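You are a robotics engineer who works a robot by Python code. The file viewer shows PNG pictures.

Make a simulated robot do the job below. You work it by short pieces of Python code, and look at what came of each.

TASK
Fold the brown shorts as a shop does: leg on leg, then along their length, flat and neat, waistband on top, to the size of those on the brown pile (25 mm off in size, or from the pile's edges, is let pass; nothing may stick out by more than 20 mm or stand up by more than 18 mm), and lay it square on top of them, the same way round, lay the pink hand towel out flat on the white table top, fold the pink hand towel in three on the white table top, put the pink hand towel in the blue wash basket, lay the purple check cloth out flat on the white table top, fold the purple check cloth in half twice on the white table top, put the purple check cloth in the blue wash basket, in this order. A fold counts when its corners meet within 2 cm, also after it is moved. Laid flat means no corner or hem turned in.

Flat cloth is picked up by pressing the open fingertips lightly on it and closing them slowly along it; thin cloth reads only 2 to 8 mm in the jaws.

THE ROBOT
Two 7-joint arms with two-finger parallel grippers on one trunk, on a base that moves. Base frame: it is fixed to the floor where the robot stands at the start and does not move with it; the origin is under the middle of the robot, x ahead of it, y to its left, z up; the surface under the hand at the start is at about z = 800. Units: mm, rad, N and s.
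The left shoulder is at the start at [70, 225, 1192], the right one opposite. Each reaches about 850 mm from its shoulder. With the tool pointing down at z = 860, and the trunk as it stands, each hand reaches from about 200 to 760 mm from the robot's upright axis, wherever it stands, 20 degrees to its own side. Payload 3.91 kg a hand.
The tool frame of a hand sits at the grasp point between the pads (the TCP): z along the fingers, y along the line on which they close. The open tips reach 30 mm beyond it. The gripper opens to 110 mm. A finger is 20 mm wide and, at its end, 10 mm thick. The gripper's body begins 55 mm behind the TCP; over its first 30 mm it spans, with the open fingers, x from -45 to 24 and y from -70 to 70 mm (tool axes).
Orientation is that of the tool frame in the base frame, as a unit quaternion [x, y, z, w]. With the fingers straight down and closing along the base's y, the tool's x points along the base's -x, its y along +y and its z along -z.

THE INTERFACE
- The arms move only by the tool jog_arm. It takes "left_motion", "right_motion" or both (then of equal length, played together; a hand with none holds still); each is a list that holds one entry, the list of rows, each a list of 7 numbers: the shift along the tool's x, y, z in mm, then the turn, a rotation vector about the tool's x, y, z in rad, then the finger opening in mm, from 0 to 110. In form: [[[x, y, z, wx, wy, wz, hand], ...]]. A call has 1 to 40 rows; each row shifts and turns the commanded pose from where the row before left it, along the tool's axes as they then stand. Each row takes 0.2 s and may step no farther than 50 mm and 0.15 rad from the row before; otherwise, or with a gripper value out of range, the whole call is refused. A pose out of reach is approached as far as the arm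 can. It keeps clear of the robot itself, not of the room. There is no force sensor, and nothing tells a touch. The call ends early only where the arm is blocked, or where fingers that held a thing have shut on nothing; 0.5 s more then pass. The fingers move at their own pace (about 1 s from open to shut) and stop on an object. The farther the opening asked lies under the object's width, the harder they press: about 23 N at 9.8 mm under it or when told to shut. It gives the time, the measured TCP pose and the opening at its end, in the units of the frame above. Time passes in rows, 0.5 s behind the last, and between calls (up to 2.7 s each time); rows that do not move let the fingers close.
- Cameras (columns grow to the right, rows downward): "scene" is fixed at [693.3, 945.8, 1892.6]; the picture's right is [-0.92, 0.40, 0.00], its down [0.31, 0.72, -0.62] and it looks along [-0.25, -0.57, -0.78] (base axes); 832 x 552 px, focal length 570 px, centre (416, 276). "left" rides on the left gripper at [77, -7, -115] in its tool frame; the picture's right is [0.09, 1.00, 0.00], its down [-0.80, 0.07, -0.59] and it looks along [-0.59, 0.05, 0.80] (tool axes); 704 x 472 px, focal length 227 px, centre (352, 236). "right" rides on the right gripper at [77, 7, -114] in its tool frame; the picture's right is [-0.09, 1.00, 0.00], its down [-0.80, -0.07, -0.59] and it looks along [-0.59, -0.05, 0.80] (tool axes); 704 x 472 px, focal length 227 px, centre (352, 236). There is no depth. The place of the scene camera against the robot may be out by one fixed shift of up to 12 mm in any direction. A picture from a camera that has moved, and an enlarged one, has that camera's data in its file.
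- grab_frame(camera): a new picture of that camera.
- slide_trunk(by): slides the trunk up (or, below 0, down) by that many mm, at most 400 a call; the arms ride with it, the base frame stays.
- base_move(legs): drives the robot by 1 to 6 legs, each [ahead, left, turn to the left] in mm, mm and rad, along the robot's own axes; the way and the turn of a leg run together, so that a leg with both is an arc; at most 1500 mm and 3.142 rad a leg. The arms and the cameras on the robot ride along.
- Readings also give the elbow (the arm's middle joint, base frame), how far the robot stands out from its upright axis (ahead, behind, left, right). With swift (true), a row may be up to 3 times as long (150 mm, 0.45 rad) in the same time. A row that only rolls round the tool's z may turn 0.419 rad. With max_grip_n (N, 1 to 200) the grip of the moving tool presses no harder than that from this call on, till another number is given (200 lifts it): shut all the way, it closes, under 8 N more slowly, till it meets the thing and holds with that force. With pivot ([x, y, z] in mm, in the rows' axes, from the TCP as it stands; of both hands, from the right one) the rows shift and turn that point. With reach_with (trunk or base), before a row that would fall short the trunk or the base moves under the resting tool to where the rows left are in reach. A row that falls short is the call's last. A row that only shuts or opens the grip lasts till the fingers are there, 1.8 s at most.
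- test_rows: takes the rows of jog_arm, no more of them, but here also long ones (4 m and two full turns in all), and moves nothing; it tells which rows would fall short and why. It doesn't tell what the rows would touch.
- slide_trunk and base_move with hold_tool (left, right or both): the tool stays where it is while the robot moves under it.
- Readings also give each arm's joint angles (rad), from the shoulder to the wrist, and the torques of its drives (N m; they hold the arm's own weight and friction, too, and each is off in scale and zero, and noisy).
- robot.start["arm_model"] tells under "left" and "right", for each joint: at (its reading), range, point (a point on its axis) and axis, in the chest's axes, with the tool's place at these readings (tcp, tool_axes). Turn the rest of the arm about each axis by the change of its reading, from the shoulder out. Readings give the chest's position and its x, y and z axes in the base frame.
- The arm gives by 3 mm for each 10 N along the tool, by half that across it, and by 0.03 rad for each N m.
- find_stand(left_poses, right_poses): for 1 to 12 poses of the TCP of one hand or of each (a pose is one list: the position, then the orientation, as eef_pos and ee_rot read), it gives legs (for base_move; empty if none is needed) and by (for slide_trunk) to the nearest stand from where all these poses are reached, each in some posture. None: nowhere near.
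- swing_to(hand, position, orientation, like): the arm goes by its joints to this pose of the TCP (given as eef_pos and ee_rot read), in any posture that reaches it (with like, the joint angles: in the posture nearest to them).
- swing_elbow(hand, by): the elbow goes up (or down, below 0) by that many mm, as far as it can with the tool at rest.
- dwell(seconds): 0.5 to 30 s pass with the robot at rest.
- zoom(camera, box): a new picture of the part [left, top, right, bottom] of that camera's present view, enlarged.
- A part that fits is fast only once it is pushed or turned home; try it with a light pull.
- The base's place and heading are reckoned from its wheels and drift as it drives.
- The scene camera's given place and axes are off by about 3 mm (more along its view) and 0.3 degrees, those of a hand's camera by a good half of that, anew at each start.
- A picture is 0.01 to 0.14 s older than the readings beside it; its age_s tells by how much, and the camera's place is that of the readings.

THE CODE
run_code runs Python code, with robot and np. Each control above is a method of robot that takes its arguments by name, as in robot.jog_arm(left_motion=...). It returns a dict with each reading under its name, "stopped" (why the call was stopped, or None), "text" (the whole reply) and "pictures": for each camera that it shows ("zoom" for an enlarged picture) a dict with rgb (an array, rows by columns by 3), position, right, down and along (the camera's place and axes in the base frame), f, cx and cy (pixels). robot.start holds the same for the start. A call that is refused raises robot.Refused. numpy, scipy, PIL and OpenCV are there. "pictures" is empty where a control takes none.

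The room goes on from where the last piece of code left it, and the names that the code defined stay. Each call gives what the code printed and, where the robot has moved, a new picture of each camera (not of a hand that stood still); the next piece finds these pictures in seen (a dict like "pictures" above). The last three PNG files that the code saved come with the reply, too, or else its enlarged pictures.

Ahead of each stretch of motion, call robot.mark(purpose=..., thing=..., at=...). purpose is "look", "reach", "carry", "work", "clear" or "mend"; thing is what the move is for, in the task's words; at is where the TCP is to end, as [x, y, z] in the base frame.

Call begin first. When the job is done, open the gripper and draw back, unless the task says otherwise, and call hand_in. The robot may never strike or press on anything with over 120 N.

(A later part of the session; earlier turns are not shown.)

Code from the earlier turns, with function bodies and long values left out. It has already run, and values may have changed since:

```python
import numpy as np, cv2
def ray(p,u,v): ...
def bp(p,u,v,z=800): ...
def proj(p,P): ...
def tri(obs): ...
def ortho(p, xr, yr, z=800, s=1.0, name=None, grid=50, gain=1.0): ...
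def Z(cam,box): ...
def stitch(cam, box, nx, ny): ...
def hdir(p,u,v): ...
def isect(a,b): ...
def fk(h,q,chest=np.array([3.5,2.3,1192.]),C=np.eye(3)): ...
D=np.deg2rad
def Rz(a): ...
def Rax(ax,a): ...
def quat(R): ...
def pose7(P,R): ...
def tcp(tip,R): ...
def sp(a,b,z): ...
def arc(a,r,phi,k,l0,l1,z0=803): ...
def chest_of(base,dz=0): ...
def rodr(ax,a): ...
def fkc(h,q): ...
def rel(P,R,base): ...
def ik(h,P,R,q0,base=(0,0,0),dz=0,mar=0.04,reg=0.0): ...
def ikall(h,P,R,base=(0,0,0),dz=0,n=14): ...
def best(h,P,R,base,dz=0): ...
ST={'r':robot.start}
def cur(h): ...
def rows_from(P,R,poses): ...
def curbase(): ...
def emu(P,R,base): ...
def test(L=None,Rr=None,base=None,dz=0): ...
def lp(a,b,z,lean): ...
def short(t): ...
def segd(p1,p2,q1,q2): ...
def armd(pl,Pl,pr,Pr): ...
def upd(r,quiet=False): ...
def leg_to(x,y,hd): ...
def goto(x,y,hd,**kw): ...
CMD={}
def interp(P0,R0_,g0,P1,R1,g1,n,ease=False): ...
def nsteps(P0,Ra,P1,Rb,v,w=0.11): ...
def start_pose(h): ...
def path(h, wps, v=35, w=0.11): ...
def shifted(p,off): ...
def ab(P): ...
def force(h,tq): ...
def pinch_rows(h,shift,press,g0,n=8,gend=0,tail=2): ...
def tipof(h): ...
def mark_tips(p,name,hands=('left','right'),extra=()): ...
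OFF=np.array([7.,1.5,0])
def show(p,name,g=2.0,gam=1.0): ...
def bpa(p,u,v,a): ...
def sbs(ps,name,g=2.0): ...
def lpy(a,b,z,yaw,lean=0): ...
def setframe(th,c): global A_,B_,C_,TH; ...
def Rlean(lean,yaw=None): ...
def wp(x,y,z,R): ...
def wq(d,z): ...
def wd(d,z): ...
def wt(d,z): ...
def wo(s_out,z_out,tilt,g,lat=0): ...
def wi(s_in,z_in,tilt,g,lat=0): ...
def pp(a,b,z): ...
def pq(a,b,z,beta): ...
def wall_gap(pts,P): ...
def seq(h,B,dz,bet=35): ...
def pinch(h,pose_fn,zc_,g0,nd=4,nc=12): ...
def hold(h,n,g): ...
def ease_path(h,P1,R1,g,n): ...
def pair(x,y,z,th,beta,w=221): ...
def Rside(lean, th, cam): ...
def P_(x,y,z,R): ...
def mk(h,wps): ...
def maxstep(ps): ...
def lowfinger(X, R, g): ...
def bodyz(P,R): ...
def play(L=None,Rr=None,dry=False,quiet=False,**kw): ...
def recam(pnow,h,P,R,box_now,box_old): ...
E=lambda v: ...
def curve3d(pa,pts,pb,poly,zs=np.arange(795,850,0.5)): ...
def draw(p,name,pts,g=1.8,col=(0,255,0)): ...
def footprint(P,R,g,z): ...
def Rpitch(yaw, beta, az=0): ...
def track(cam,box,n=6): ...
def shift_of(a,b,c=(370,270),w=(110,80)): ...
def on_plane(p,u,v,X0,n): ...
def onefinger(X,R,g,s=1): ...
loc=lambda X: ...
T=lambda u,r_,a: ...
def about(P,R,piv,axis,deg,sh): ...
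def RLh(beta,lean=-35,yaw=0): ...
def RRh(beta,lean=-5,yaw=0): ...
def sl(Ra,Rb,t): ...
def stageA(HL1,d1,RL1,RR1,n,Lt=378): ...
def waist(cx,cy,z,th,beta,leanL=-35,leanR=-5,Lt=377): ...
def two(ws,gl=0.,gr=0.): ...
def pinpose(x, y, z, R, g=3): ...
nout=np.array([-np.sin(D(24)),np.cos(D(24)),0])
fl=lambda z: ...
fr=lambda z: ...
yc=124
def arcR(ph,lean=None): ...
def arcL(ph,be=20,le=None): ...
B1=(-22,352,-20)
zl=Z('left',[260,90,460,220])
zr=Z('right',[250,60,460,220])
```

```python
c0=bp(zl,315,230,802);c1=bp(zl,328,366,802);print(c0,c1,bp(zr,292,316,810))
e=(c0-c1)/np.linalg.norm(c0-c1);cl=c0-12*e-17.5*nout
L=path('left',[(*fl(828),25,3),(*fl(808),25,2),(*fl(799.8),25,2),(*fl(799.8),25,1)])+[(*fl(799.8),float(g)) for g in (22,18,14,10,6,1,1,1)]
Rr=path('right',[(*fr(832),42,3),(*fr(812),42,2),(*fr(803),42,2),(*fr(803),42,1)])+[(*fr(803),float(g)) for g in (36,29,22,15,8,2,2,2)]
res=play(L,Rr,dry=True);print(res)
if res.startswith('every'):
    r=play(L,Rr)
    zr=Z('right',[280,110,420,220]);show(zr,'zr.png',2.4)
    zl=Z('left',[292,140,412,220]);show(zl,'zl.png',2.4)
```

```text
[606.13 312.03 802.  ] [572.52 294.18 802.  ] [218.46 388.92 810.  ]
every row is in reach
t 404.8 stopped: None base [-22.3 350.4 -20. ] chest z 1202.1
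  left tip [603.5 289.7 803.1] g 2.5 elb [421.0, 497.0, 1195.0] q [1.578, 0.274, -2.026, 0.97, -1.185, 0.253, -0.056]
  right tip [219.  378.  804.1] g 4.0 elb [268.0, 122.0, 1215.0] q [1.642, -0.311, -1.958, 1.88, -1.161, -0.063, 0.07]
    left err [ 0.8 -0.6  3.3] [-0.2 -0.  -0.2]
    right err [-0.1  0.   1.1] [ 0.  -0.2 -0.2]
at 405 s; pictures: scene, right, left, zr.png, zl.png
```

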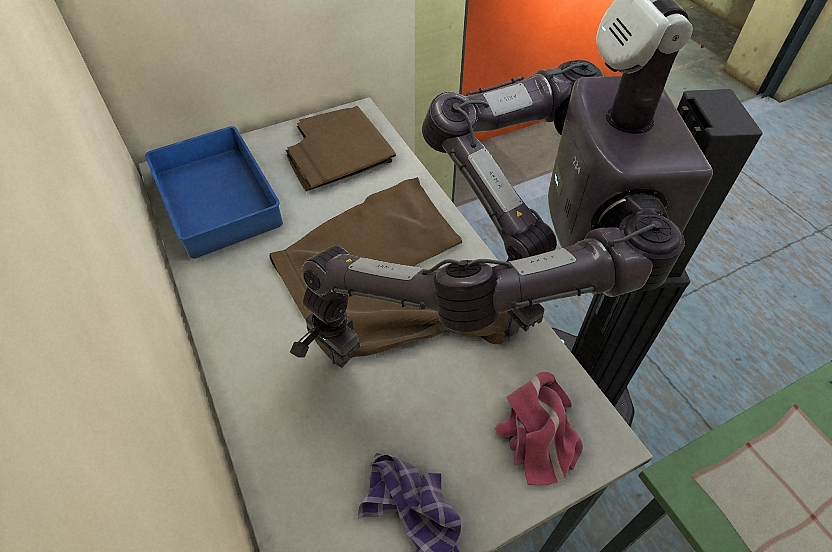

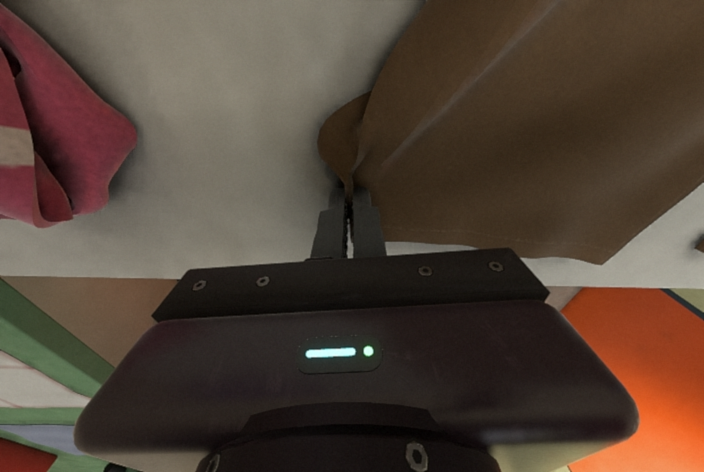

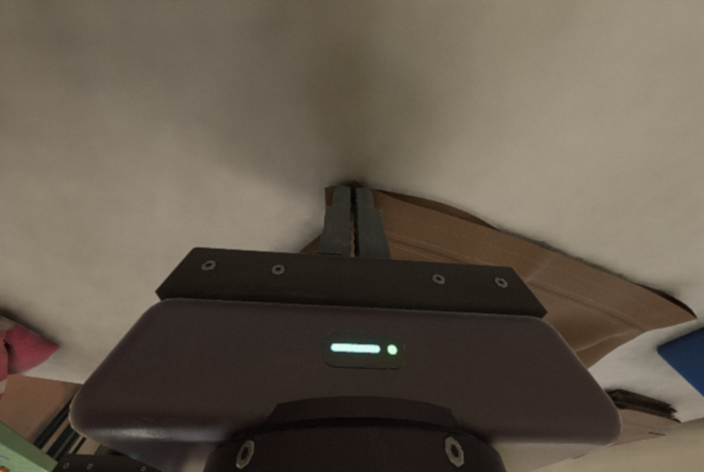

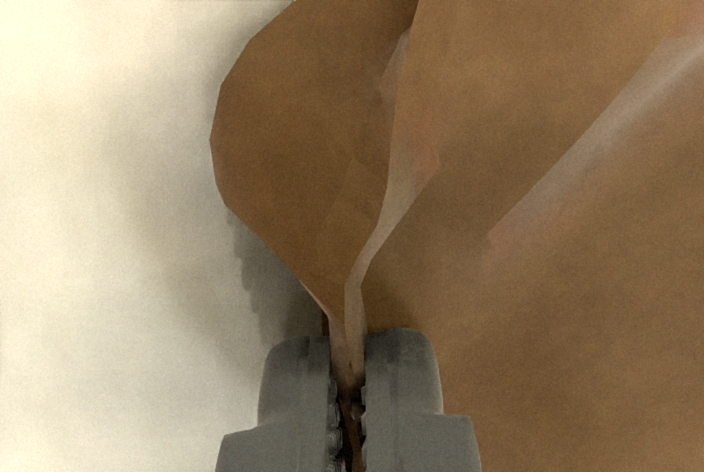

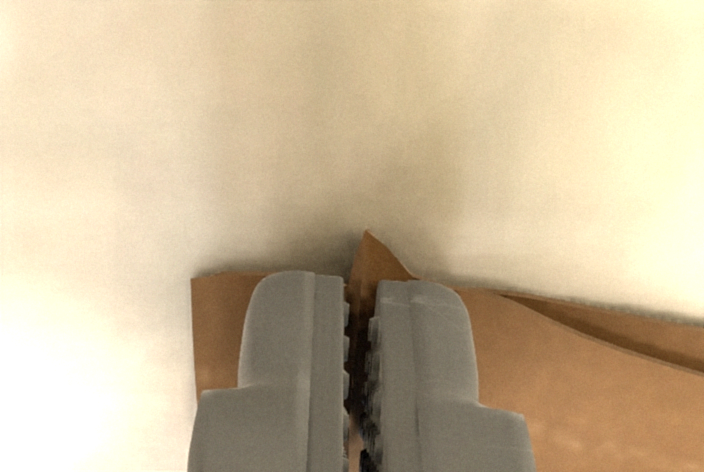

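```python
def arcL(ph,be=20,le=None):
    r=160;le=(-12+12*max(0,ph-60)/120) if le is None else le
    b=be*min(1,ph/50)*(1-0.6*max(0,ph-120)/50)
    x=603+(652-603)*min(1,ph/45)
    return P_(x,yc+r*np.cos(D(ph)),803+r*np.sin(D(ph))*0.97,Rax(np.array([0,-1.,0]),b)@Rside(le*min(1,ph/30),24*max(0,1-ph/50)+2,-1))
def arcR(ph,lean=None):
    r=244-14*min(1,ph/60);le=(0+40*ph/160) if lean is None else lean
    return P_(217,yc+r*np.cos(D(ph)),803+r*np.sin(D(ph))*0.97,Rside(le,10*max(0,1-ph/60),-1))
phs=[3,8,15,23,32,41,50,59,68,77,86,94,101,105]
L=[(*arcL(p),0.) for p in phs];Rr=[(*arcR(p),0.) for p in phs]
res=play(L,Rr,dry=True);print(maxstep(L),maxstep(Rr),res,[round(np.linalg.norm(a[0]+30*a[1][:,2]-b[0]-30*b[1][:,2])) for a,b in zip(L,Rr)])
if res.startswith('every'):
    robot.mark(purpose='work',thing='brown shorts',at=[float(v) for v in L[-1][0]])
    r=play(L,Rr)
```

```text
(np.float64(0.116), np.float64(25.7)) (np.float64(0.047), np.float64(37.1)) every row is in reach [398, 403, 410, 418, 428, 437, 441, 440, 440, 440, 440, 440, 440, 440]
t 408.6 stopped: None base [-22.3 350.4 -20. ] chest z 1204.0
  left tip [652.2  79.6 953.6] g 2.5 elb [341.0, 334.0, 1230.0] q [1.709, -0.349, -2.281, 0.344, -1.089, 0.485, -0.307]
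  right tip [ 216.5   63.4 1017.8] g 3.2 elb [-52.0, -182.0, 1230.0] q [1.866, 1.337, -1.55, 2.314, -1.44, 0.616, -0.834]
    left err [ 0.2 -2.8  0.7] [-0.3  0.  -0.1]
    right err [-0.6 -1.1 -0.7] [ 0.1 -0.1 -0. ]
at 409 s; pictures: scene, right, left
```

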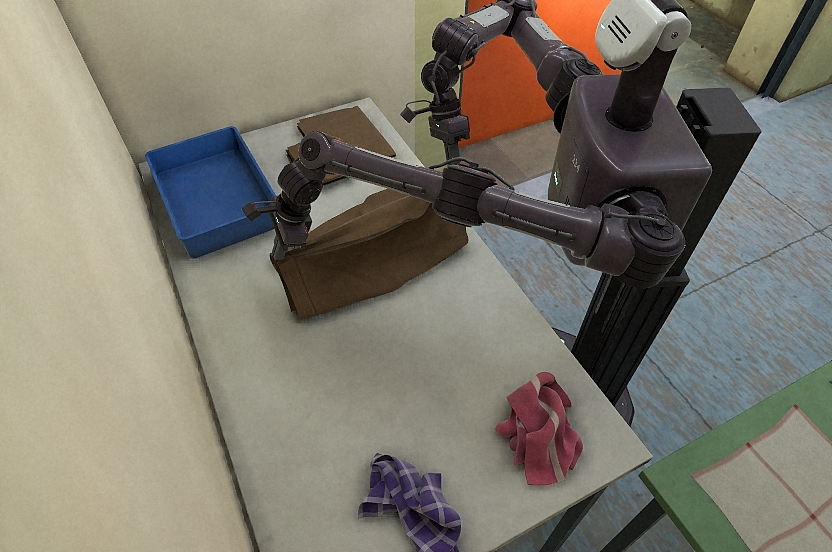

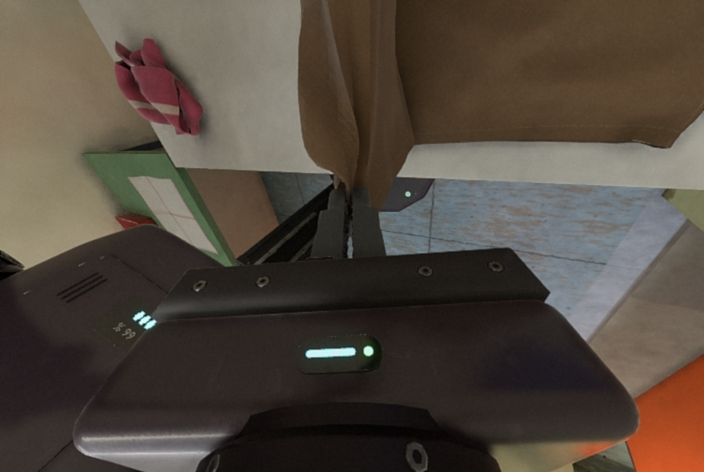

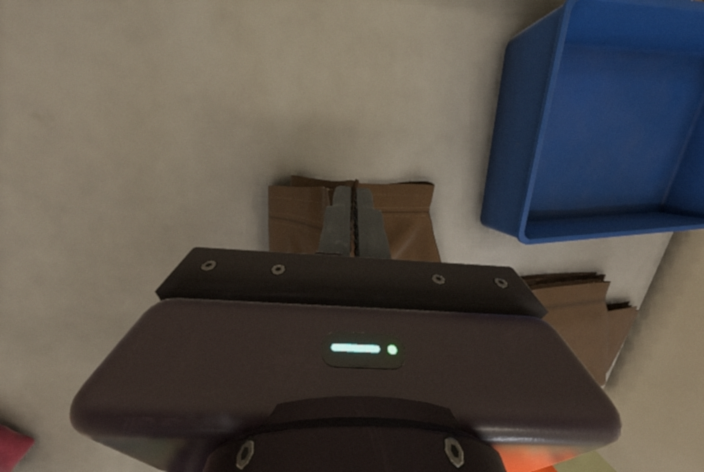

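```python
import inspect
print(cur('left'),cur('right'),curbase())
p=Z('scene',[250,100,700,400]); show(p,'a.png')
```

```text
(array([641.9,  83.7, 981.5]), array([[ 0.94, -0.01,  0.34],
       [ 0.03, -0.99, -0.14],
       [ 0.34,  0.14, -0.93]])) (array([ 216.4,   50.1, 1044.7]), array([[ 1.  ,  0.  ,  0.  ],
       [-0.  , -0.9 ,  0.44],
       [ 0.  , -0.44, -0.9 ]])) (-22.3, 350.4, np.float64(-19.99622705006573))
at 410 s; pictures: a.png
```

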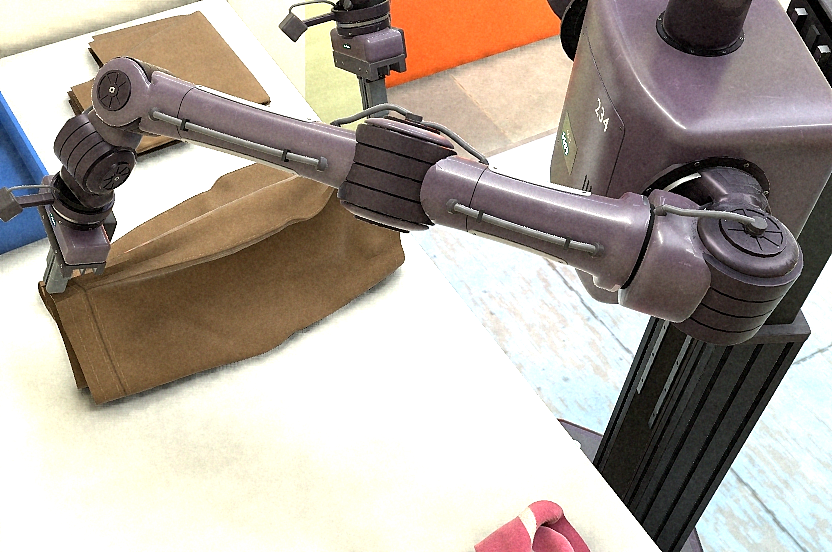

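```python
for c in ['scene','left','right']:
    p=robot.grab_frame(camera=c)['pictures'][c]; show(p,c+'.png')
print(ST.keys())
```

```text
dict_keys(['r'])
at 410 s; pictures: scene.png, left.png, right.png
```

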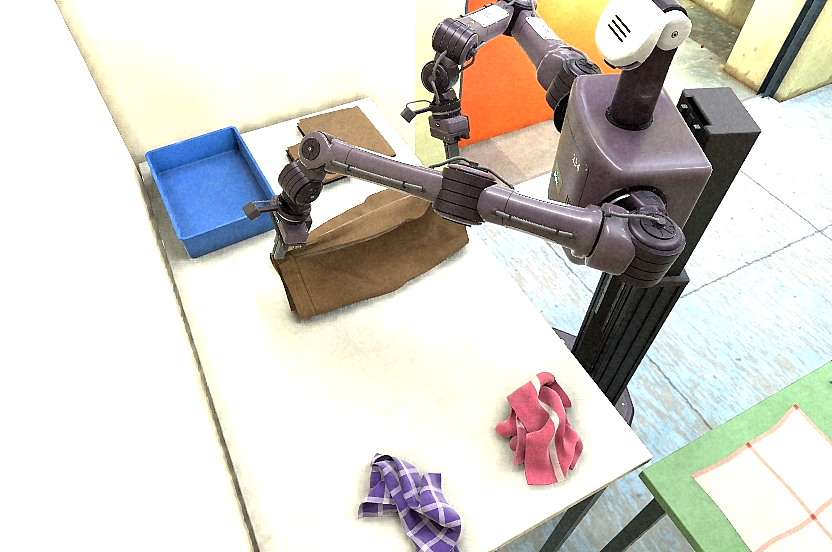

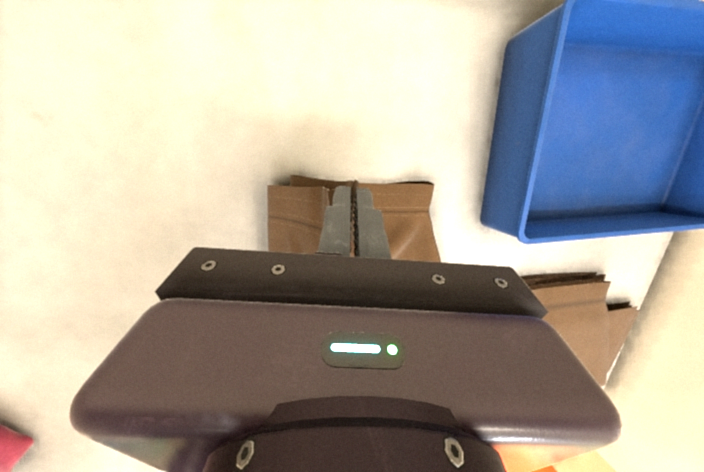

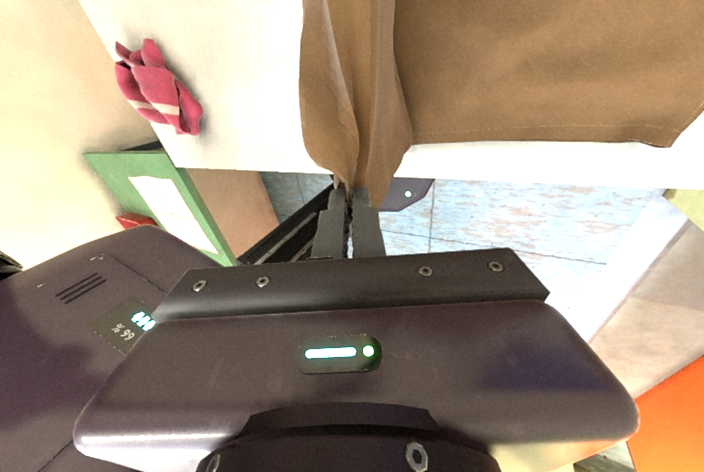

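```python
robot.mark(purpose='work',thing='brown shorts',at=[652,80,954])
r=goto(0,40,-25,hold_tool='both'); CMD.clear()
for ph in (120,135,150,165):
    for f in (arcL,arcR):
        P,R=f(ph); print(ph,f.__name__,(P+30*R[:,2]).round(0),R[:,2].round(2))
p=Z('scene',[200,80,600,345]); show(p,'a.png',1.3)
```

```text
t 416.6 stopped: None base [ -5.2  37.9 -25.3] chest z 1204.0
  left tip [646.1  81.8 953.7] g 2.5 elb [404.0, 368.0, 1271.0] q [2.025, 1.016, -2.077, 1.777, -1.15, -0.075, -0.384]
  right tip [ 213.    63.3 1017.9] g 3.2 elb [204.0, -356.0, 1282.0] q [1.827, 0.215, -1.429, 2.323, -1.068, 0.223, 0.251]
120 arcL [652.  44. 937.] [ 0.34 -0.1  -0.93]
120 arcR [217.   9. 996.] [ 0.    0.5  -0.87]
135 arcL [652.  11. 913.] [ 0.28 -0.08 -0.96]
135 arcR [217. -39. 961.] [ 0.    0.56 -0.83]
150 arcL [652. -15. 881.] [ 0.22 -0.05 -0.97]
150 arcR [217. -75. 915.] [ 0.    0.61 -0.79]
165 arcL [652. -31. 843.] [ 0.16 -0.03 -0.99]
165 arcR [217. -98. 861.] [ 0.    0.66 -0.75]
at 417 s; pictures: scene, right, left, a.png
```

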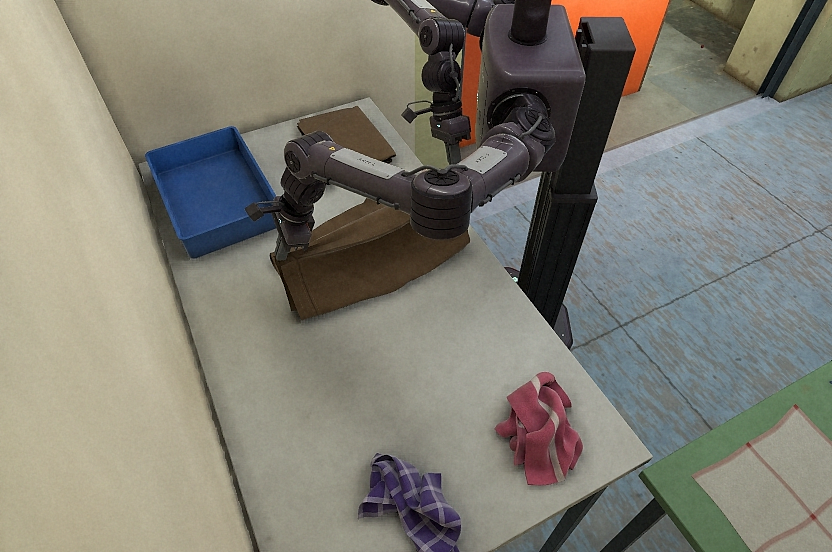

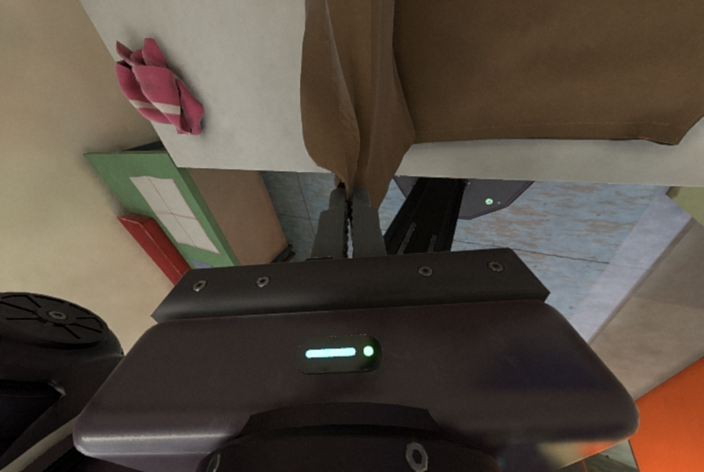

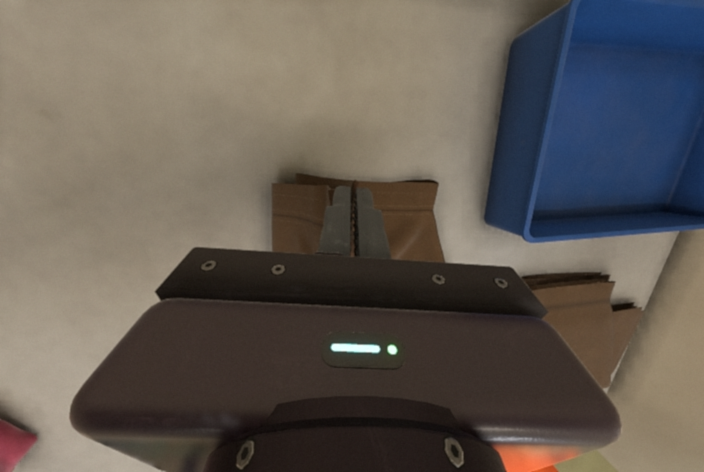

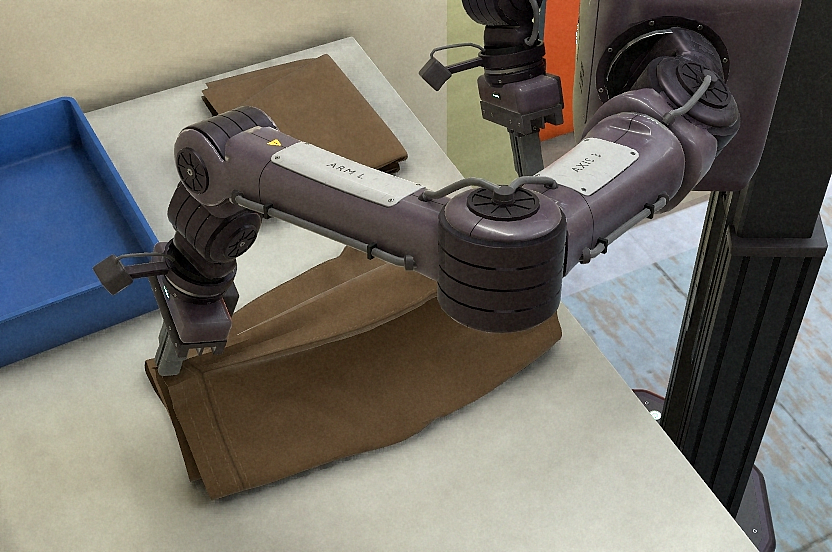

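```python
def arcs(phs):
    return [(*arcL(p),0.) for p in phs],[(*arcR(p),0.) for p in phs]
L,Rr=arcs(np.linspace(109,150,9))
print(maxstep(L) if False else '',play(L,Rr,dry=True))
robot.mark(purpose='work',thing='brown shorts',at=[652,-15,881])
r=play(L,Rr)
p=Z('scene',[200,100,520,312]); show(p,'a.png',1.5)
```

```text
every row is in reach
t 418.9 stopped: None base [ -5.2  37.9 -25.3] chest z 1204.6
  left tip [651.4 -16.1 881. ] g 2.5 elb [450.0, 243.0, 1255.0] q [1.803, 0.588, -2.07, 1.396, -1.11, 0.051, -0.283]
  right tip [217.  -76.3 914.5] g 3.2 elb [44.0, -483.0, 1190.0] q [1.51, 0.923, -1.733, 2.402, -0.899, 0.159, -0.552]
    left err [-0.7 -1.5  0.4] [-0.1 -0.1 -0.3]
    right err [-0.1 -1.1  0. ] [-0.2 -0.3  0.1]
at 419 s; pictures: scene, right, left, a.png
```

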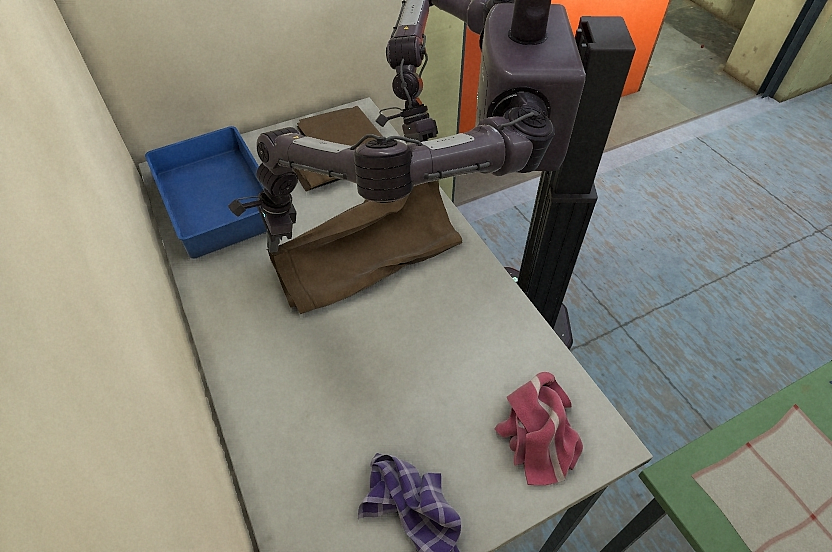

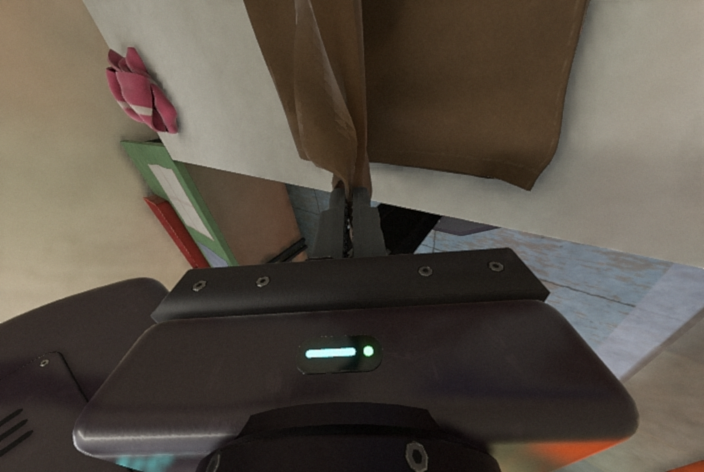

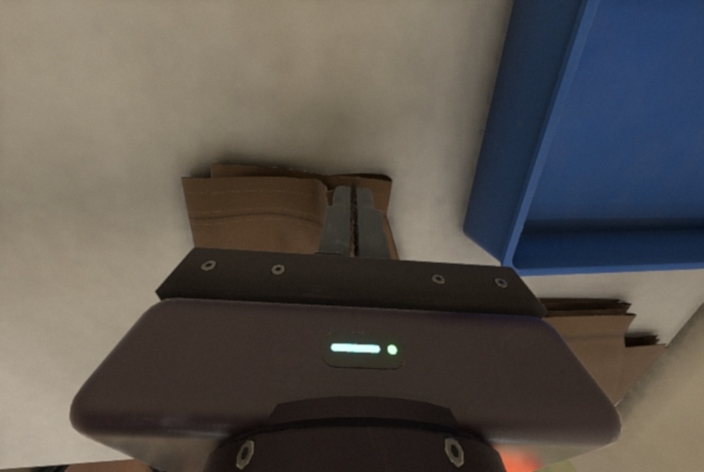

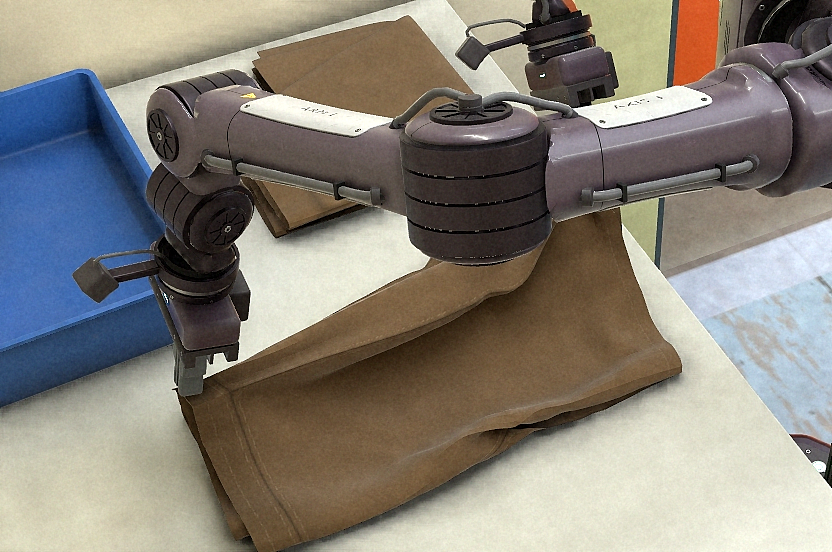

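```python
pl=Z('left',[170,120,420,288]); show(pl,'a.png',1.8)
pr=Z('right',[220,0,600,255]); show(pr,'b.png',1.8)
ps=Z('scene',[255,215,375,295]); show(ps,'c.png',1.8)
```

```text
at 419 s; pictures: a.png, b.png, c.png
```

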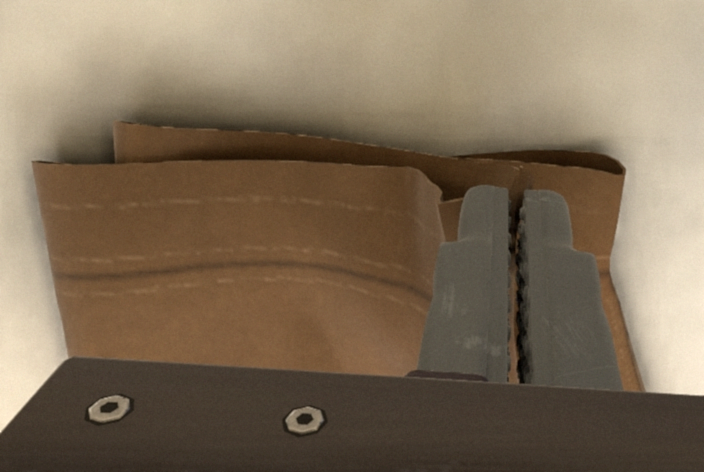

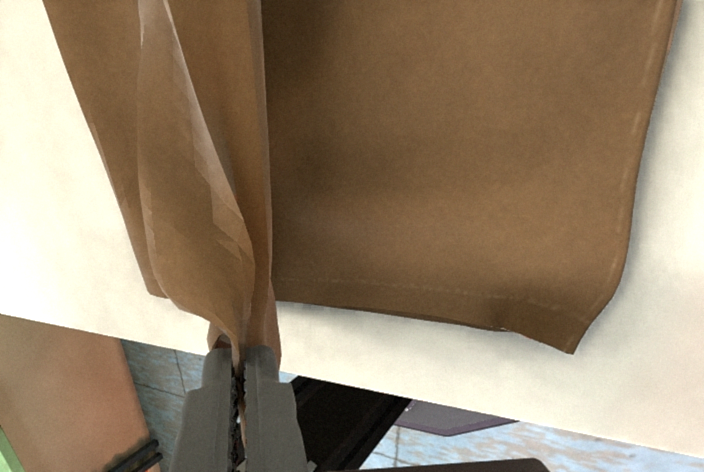

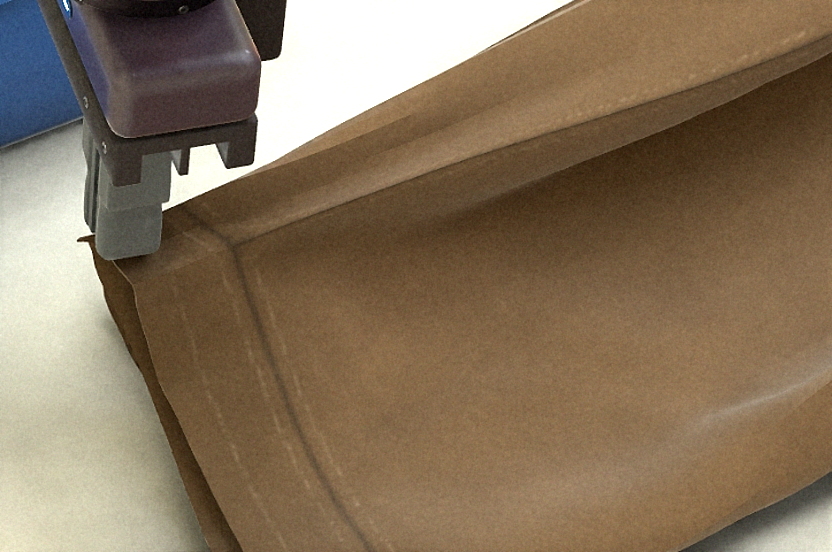

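```python
L=[(*arcL(p),0.) for p in np.linspace(154,168,4)]
Rr=[(*arcR(p,lean=le),0.) for p,le in zip(np.linspace(154,168,4),np.linspace(36,26,4))]
L+= [(L[-1][0],L[-1][1],0.)]; Rr+=[(Rr[-1][0],Rr[-1][1],0.)]
print([ (l[0]+30*l[1][:,2]).round(0) for l in (L[-1],Rr[-1])]); print(play(L,Rr,dry=True))
print(bodyz(*L[-1][:2]),bodyz(*Rr[-1][:2]))
robot.mark(purpose='work',thing='brown shorts',at=list(L[-1][0]))
r=play(L,Rr)
pl=Z('left',[150,90,450,291]); show(pl,'a.png',1.8)
pr=Z('right',[200,0,600,268]); show(pr,'b.png',1.8)
p=Z('scene',[240,150,490,316]); show(p,'c.png',1.5)
```

```text
[array([652., -33., 835.]), array([ 217., -101.,  849.])]
every row is in reach
910.8690654269125 895.0966118816359
t 421.6 stopped: None base [ -5.2  37.9 -25.3] chest z 1204.4
  left tip [653.3 -34.3 835.2] g 2.5 elb [454.0, 199.0, 1227.0] q [1.686, 0.447, -2.08, 1.176, -1.098, 0.136, -0.326]
  right tip [ 217.  -100.6  850.2] g 3.2 elb [73.0, -472.0, 1174.0] q [1.456, 0.817, -1.826, 2.325, -0.977, -0.051, -0.59]
    left err [ 1.3 -1.6 -0. ] [-0.3  0.1 -0.1]
    right err [-0.1  0.2  0.8] [ 0.2 -0.2 -0.1]
at 422 s; pictures: scene, right, left, a.png, b.png, c.png
```

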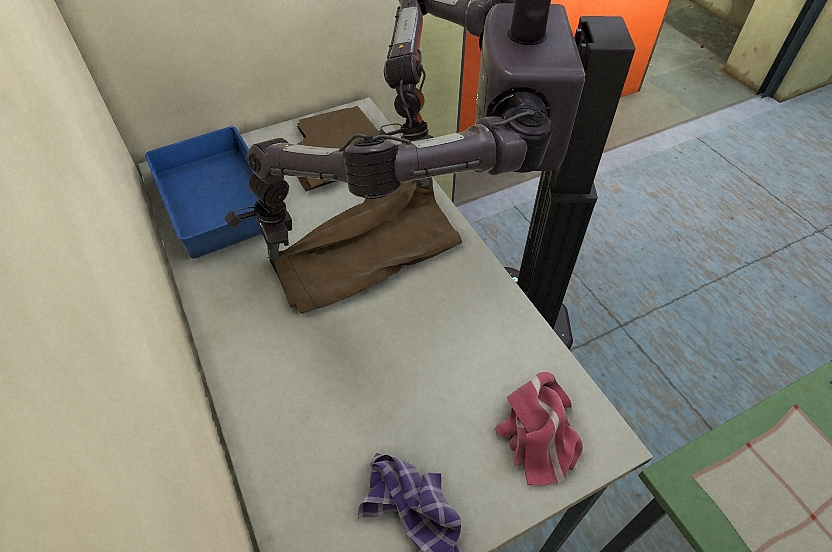

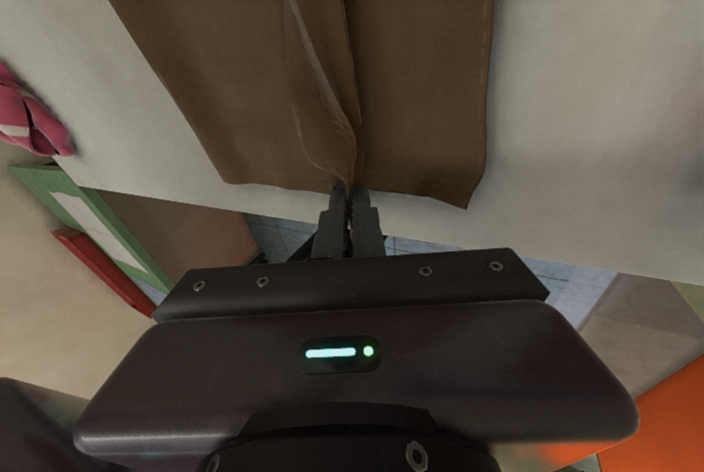

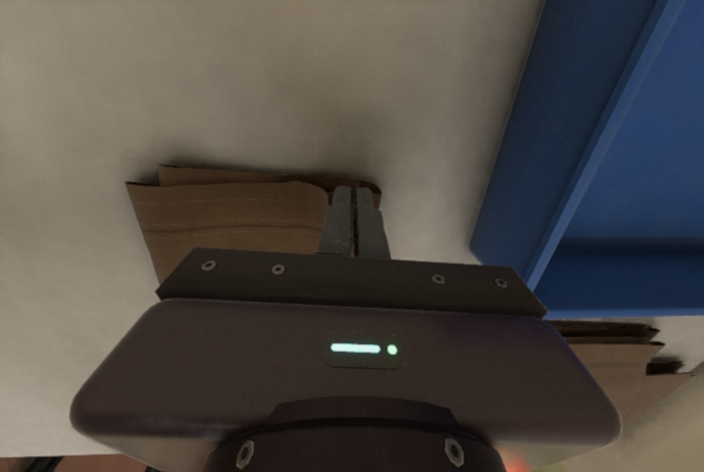

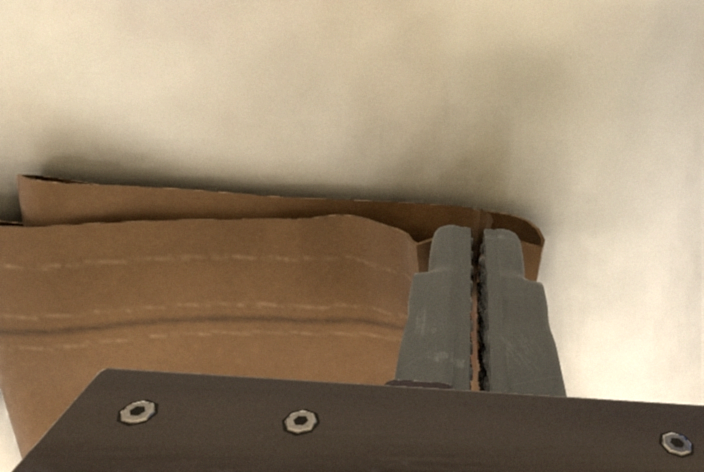

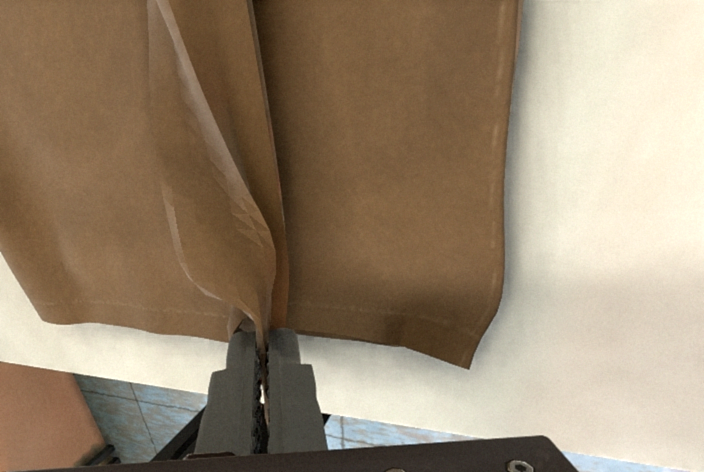

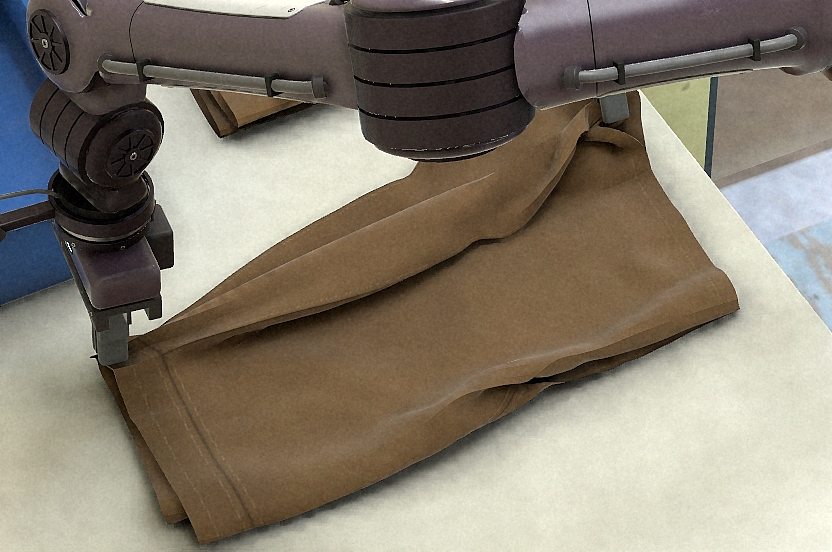

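```python
ps1=Z('scene',[375,165,455,218]); show(ps1,'a.png',1.9)
pr1=Z('right',[280,110,420,204]); show(pr1,'b.png',2.0)
```

```text
at 422 s; pictures: a.png, b.png
```

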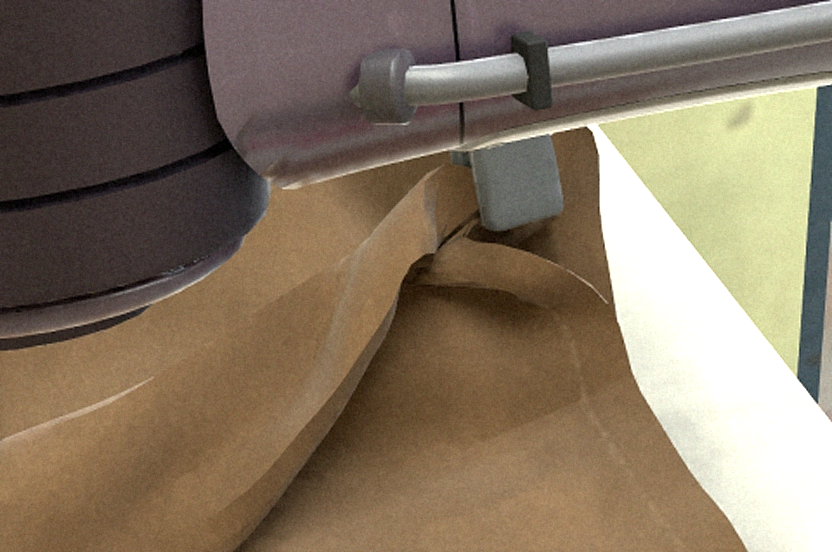

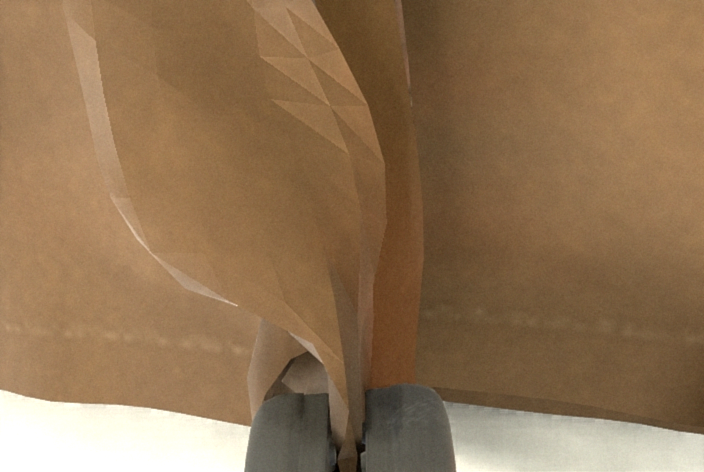

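```python
PL,RL_=CMD['left'];PR,RR_=CMD['right']
L=hold('left',3,20.); Rr=hold('right',3,20.)
Lt=P_(650,-18,880,Rax(np.array([0,-1.,0]),8)@Rside(-2,2,-1))
Rt=P_(205,-85,900,Rside(10,0,-1))
L+=interp(PL,RL_,20.,PL+np.array([0,0,18]),RL_,24.,2)+interp(PL+np.array([0,0,18]),RL_,24.,*Lt,45.,3)
Rr+=interp(PR,RR_,20.,PR+np.array([0,-5,20]),RR_,24.,2)+interp(PR+np.array([0,-5,20]),RR_,24.,*Rt,55.,3)
print(play(L,Rr,dry=True))
robot.mark(purpose='clear',thing='brown shorts',at=list(Lt[0]))
r=play(L,Rr)
pl=Z('left',[170,110,440,291]); show(pl,'a.png',1.8)
pr=Z('right',[200,30,560,271]); show(pr,'b.png',1.8)
ps=Z('scene',[240,150,490,316]); show(ps,'c.png',1.5)
```

```text
every row is in reach
t 424.2 stopped: None base [ -5.2  37.9 -25.3] chest z 1204.8
  left tip [652.1 -19.9 879.3] g 44.6 elb [452.0, 223.0, 1250.0] q [1.773, 0.524, -2.053, 1.265, -1.171, 0.155, -0.335]
  right tip [204.9 -85.1 900.5] g 55.4 elb [166.0, -413.9, 1230.0] q [1.67, 0.454, -1.71, 2.417, -1.271, -0.007, -0.054]
    left err [ 2.  -1.9 -0.7] [ 0.1 -0.1 -0. ]
    right err [-0.1  0.   0.6] [-0.2  0.  -0.1]
at 424 s; pictures: scene, right, left, a.png, b.png, c.png
```

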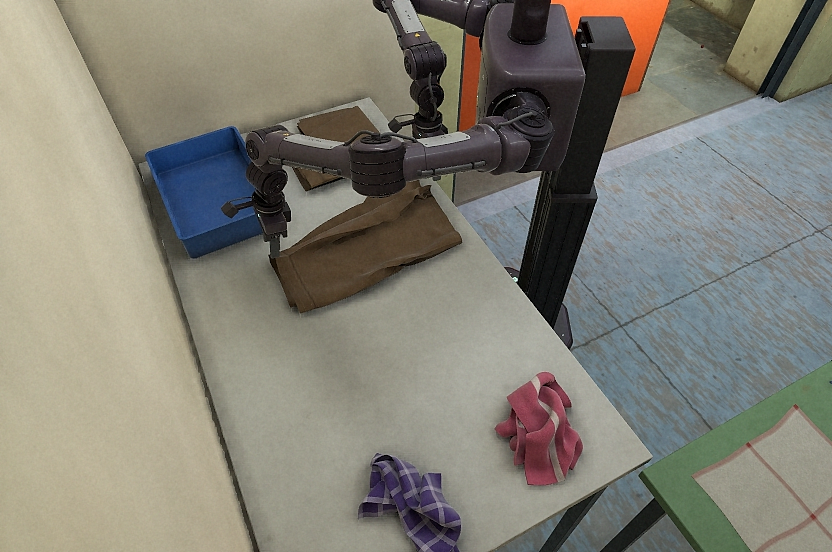

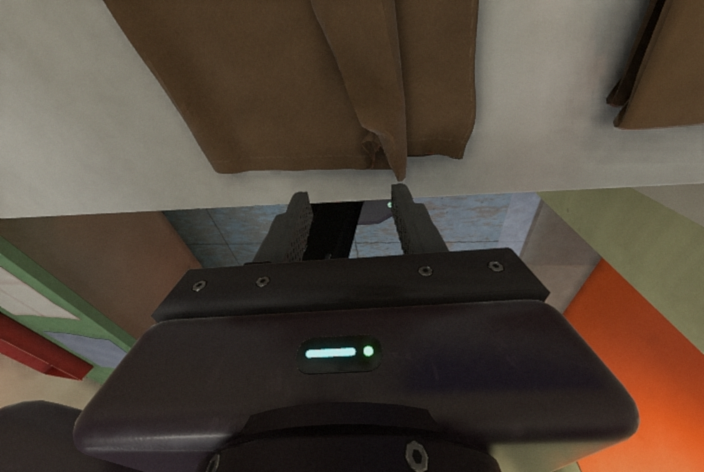

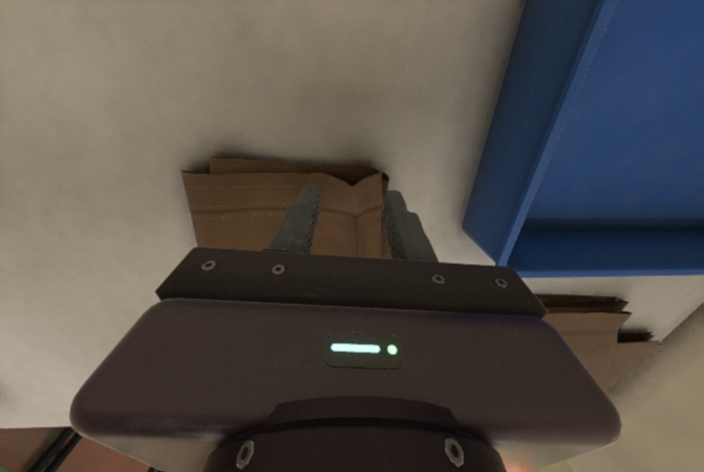

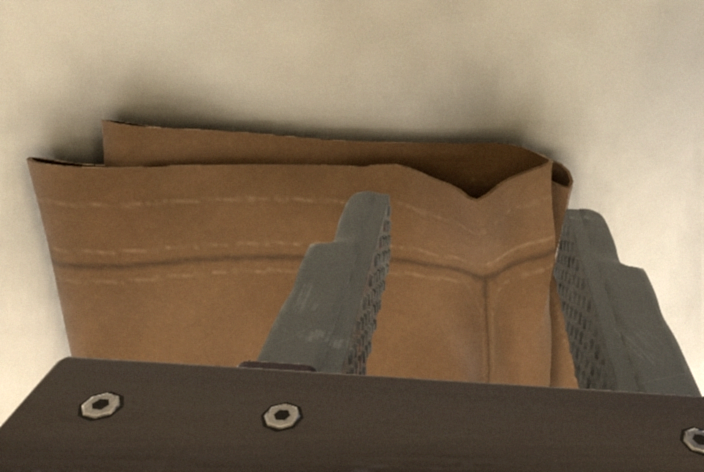

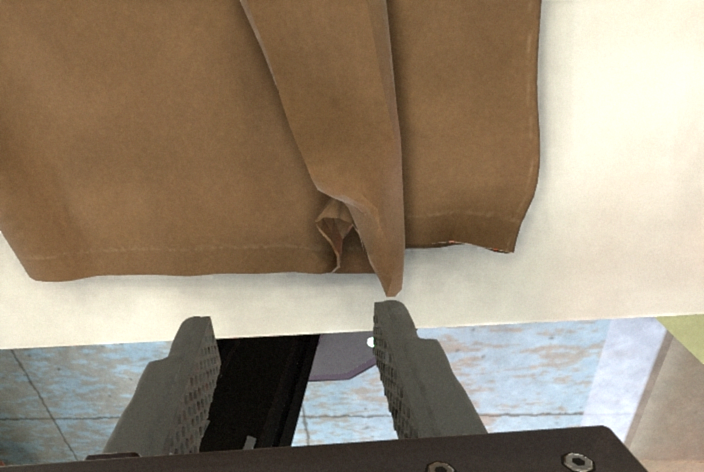

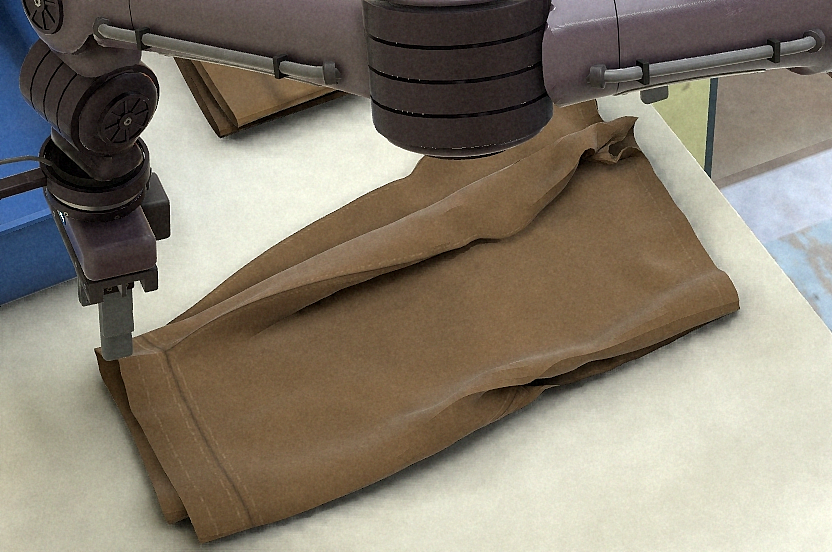

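```python
pr2=Z('right',[345,115,425,189]); show(pr2,'a.png',2.0)
ps2=Z('scene',[400,175,445,205]); show(ps2,'b.png',2.0)
ps3=Z('scene',[258,240,318,280]); show(ps3,'c.png',2.0)
print(pr2['rgb'].shape)
```

```text
(472, 704, 3)
at 424 s; pictures: a.png, b.png, c.png
```

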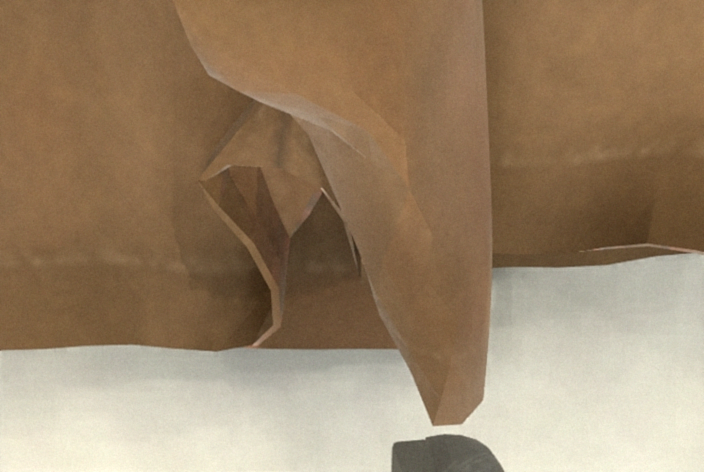

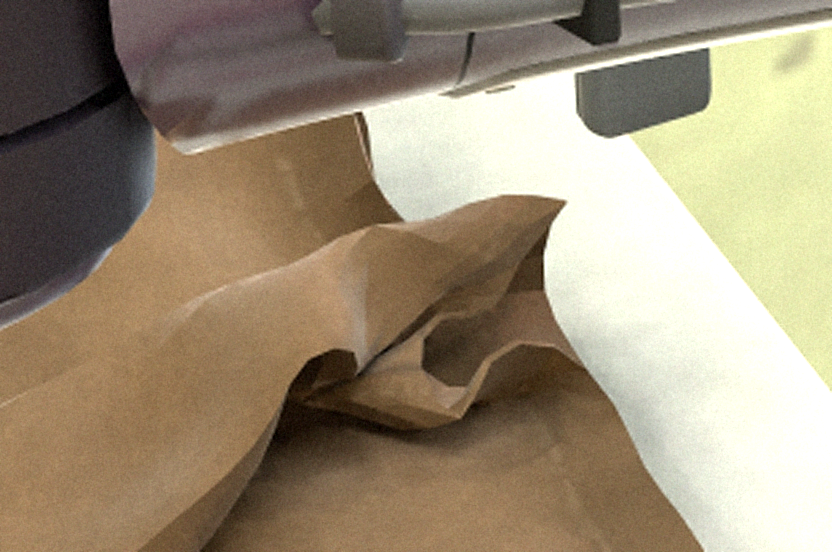

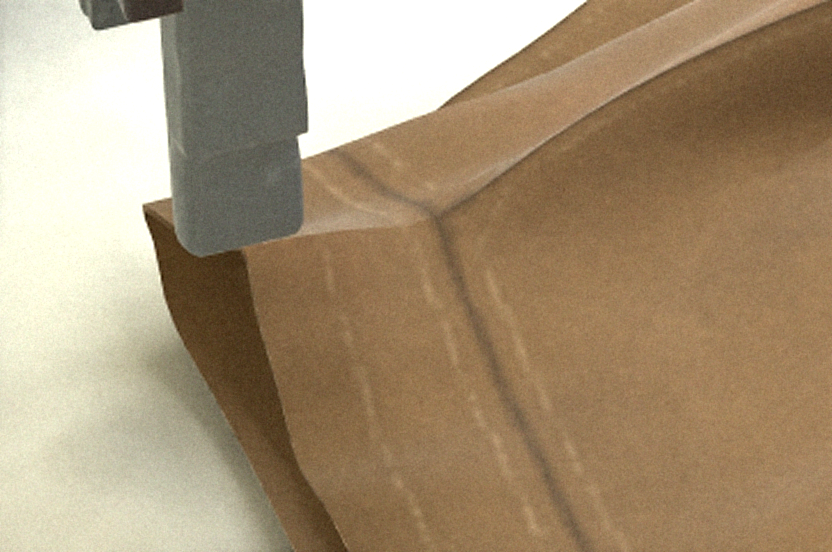

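```python
print(OFF)
s2=shifted(ps2,OFF)
for n,a,b in [('A',(203,180),(462,418)),('B',(254,346),(586,371)),('E',(436,424),(566,202)),('D',(324,188),(425,345)),('K',(210,73),(290,390))]:
    print(n,tri([(pr2,*a),(s2,*b)]))
ps4=Z('scene',[350,165,450,231]); show(ps4,'a.png',1.9)
pr4=Z('right',[270,0,490,190]); show(pr4,'b.png',1.9)
mark_tips(shifted(Z('scene',[255,225,305,258]),OFF),'c.png',['left'])
```

```text
[7.  1.5 0. ]
A (array([225.55, -81.5 , 813.89]), [np.float64(1.5), np.float64(1.5)])
B (array([198.88, -87.63, 810.14]), [np.float64(2.2), np.float64(2.2)])
E (array([ 189.51, -117.24,  820.87]), [np.float64(2.2), np.float64(2.2)])
D (array([224.02, -99.86, 814.48]), [np.float64(1.8), np.float64(1.8)])
K (array([248.86, -86.78, 826.87]), [np.float64(7.4), np.float64(7.4)])
at 424 s; pictures: a.png, b.png, c.png
```

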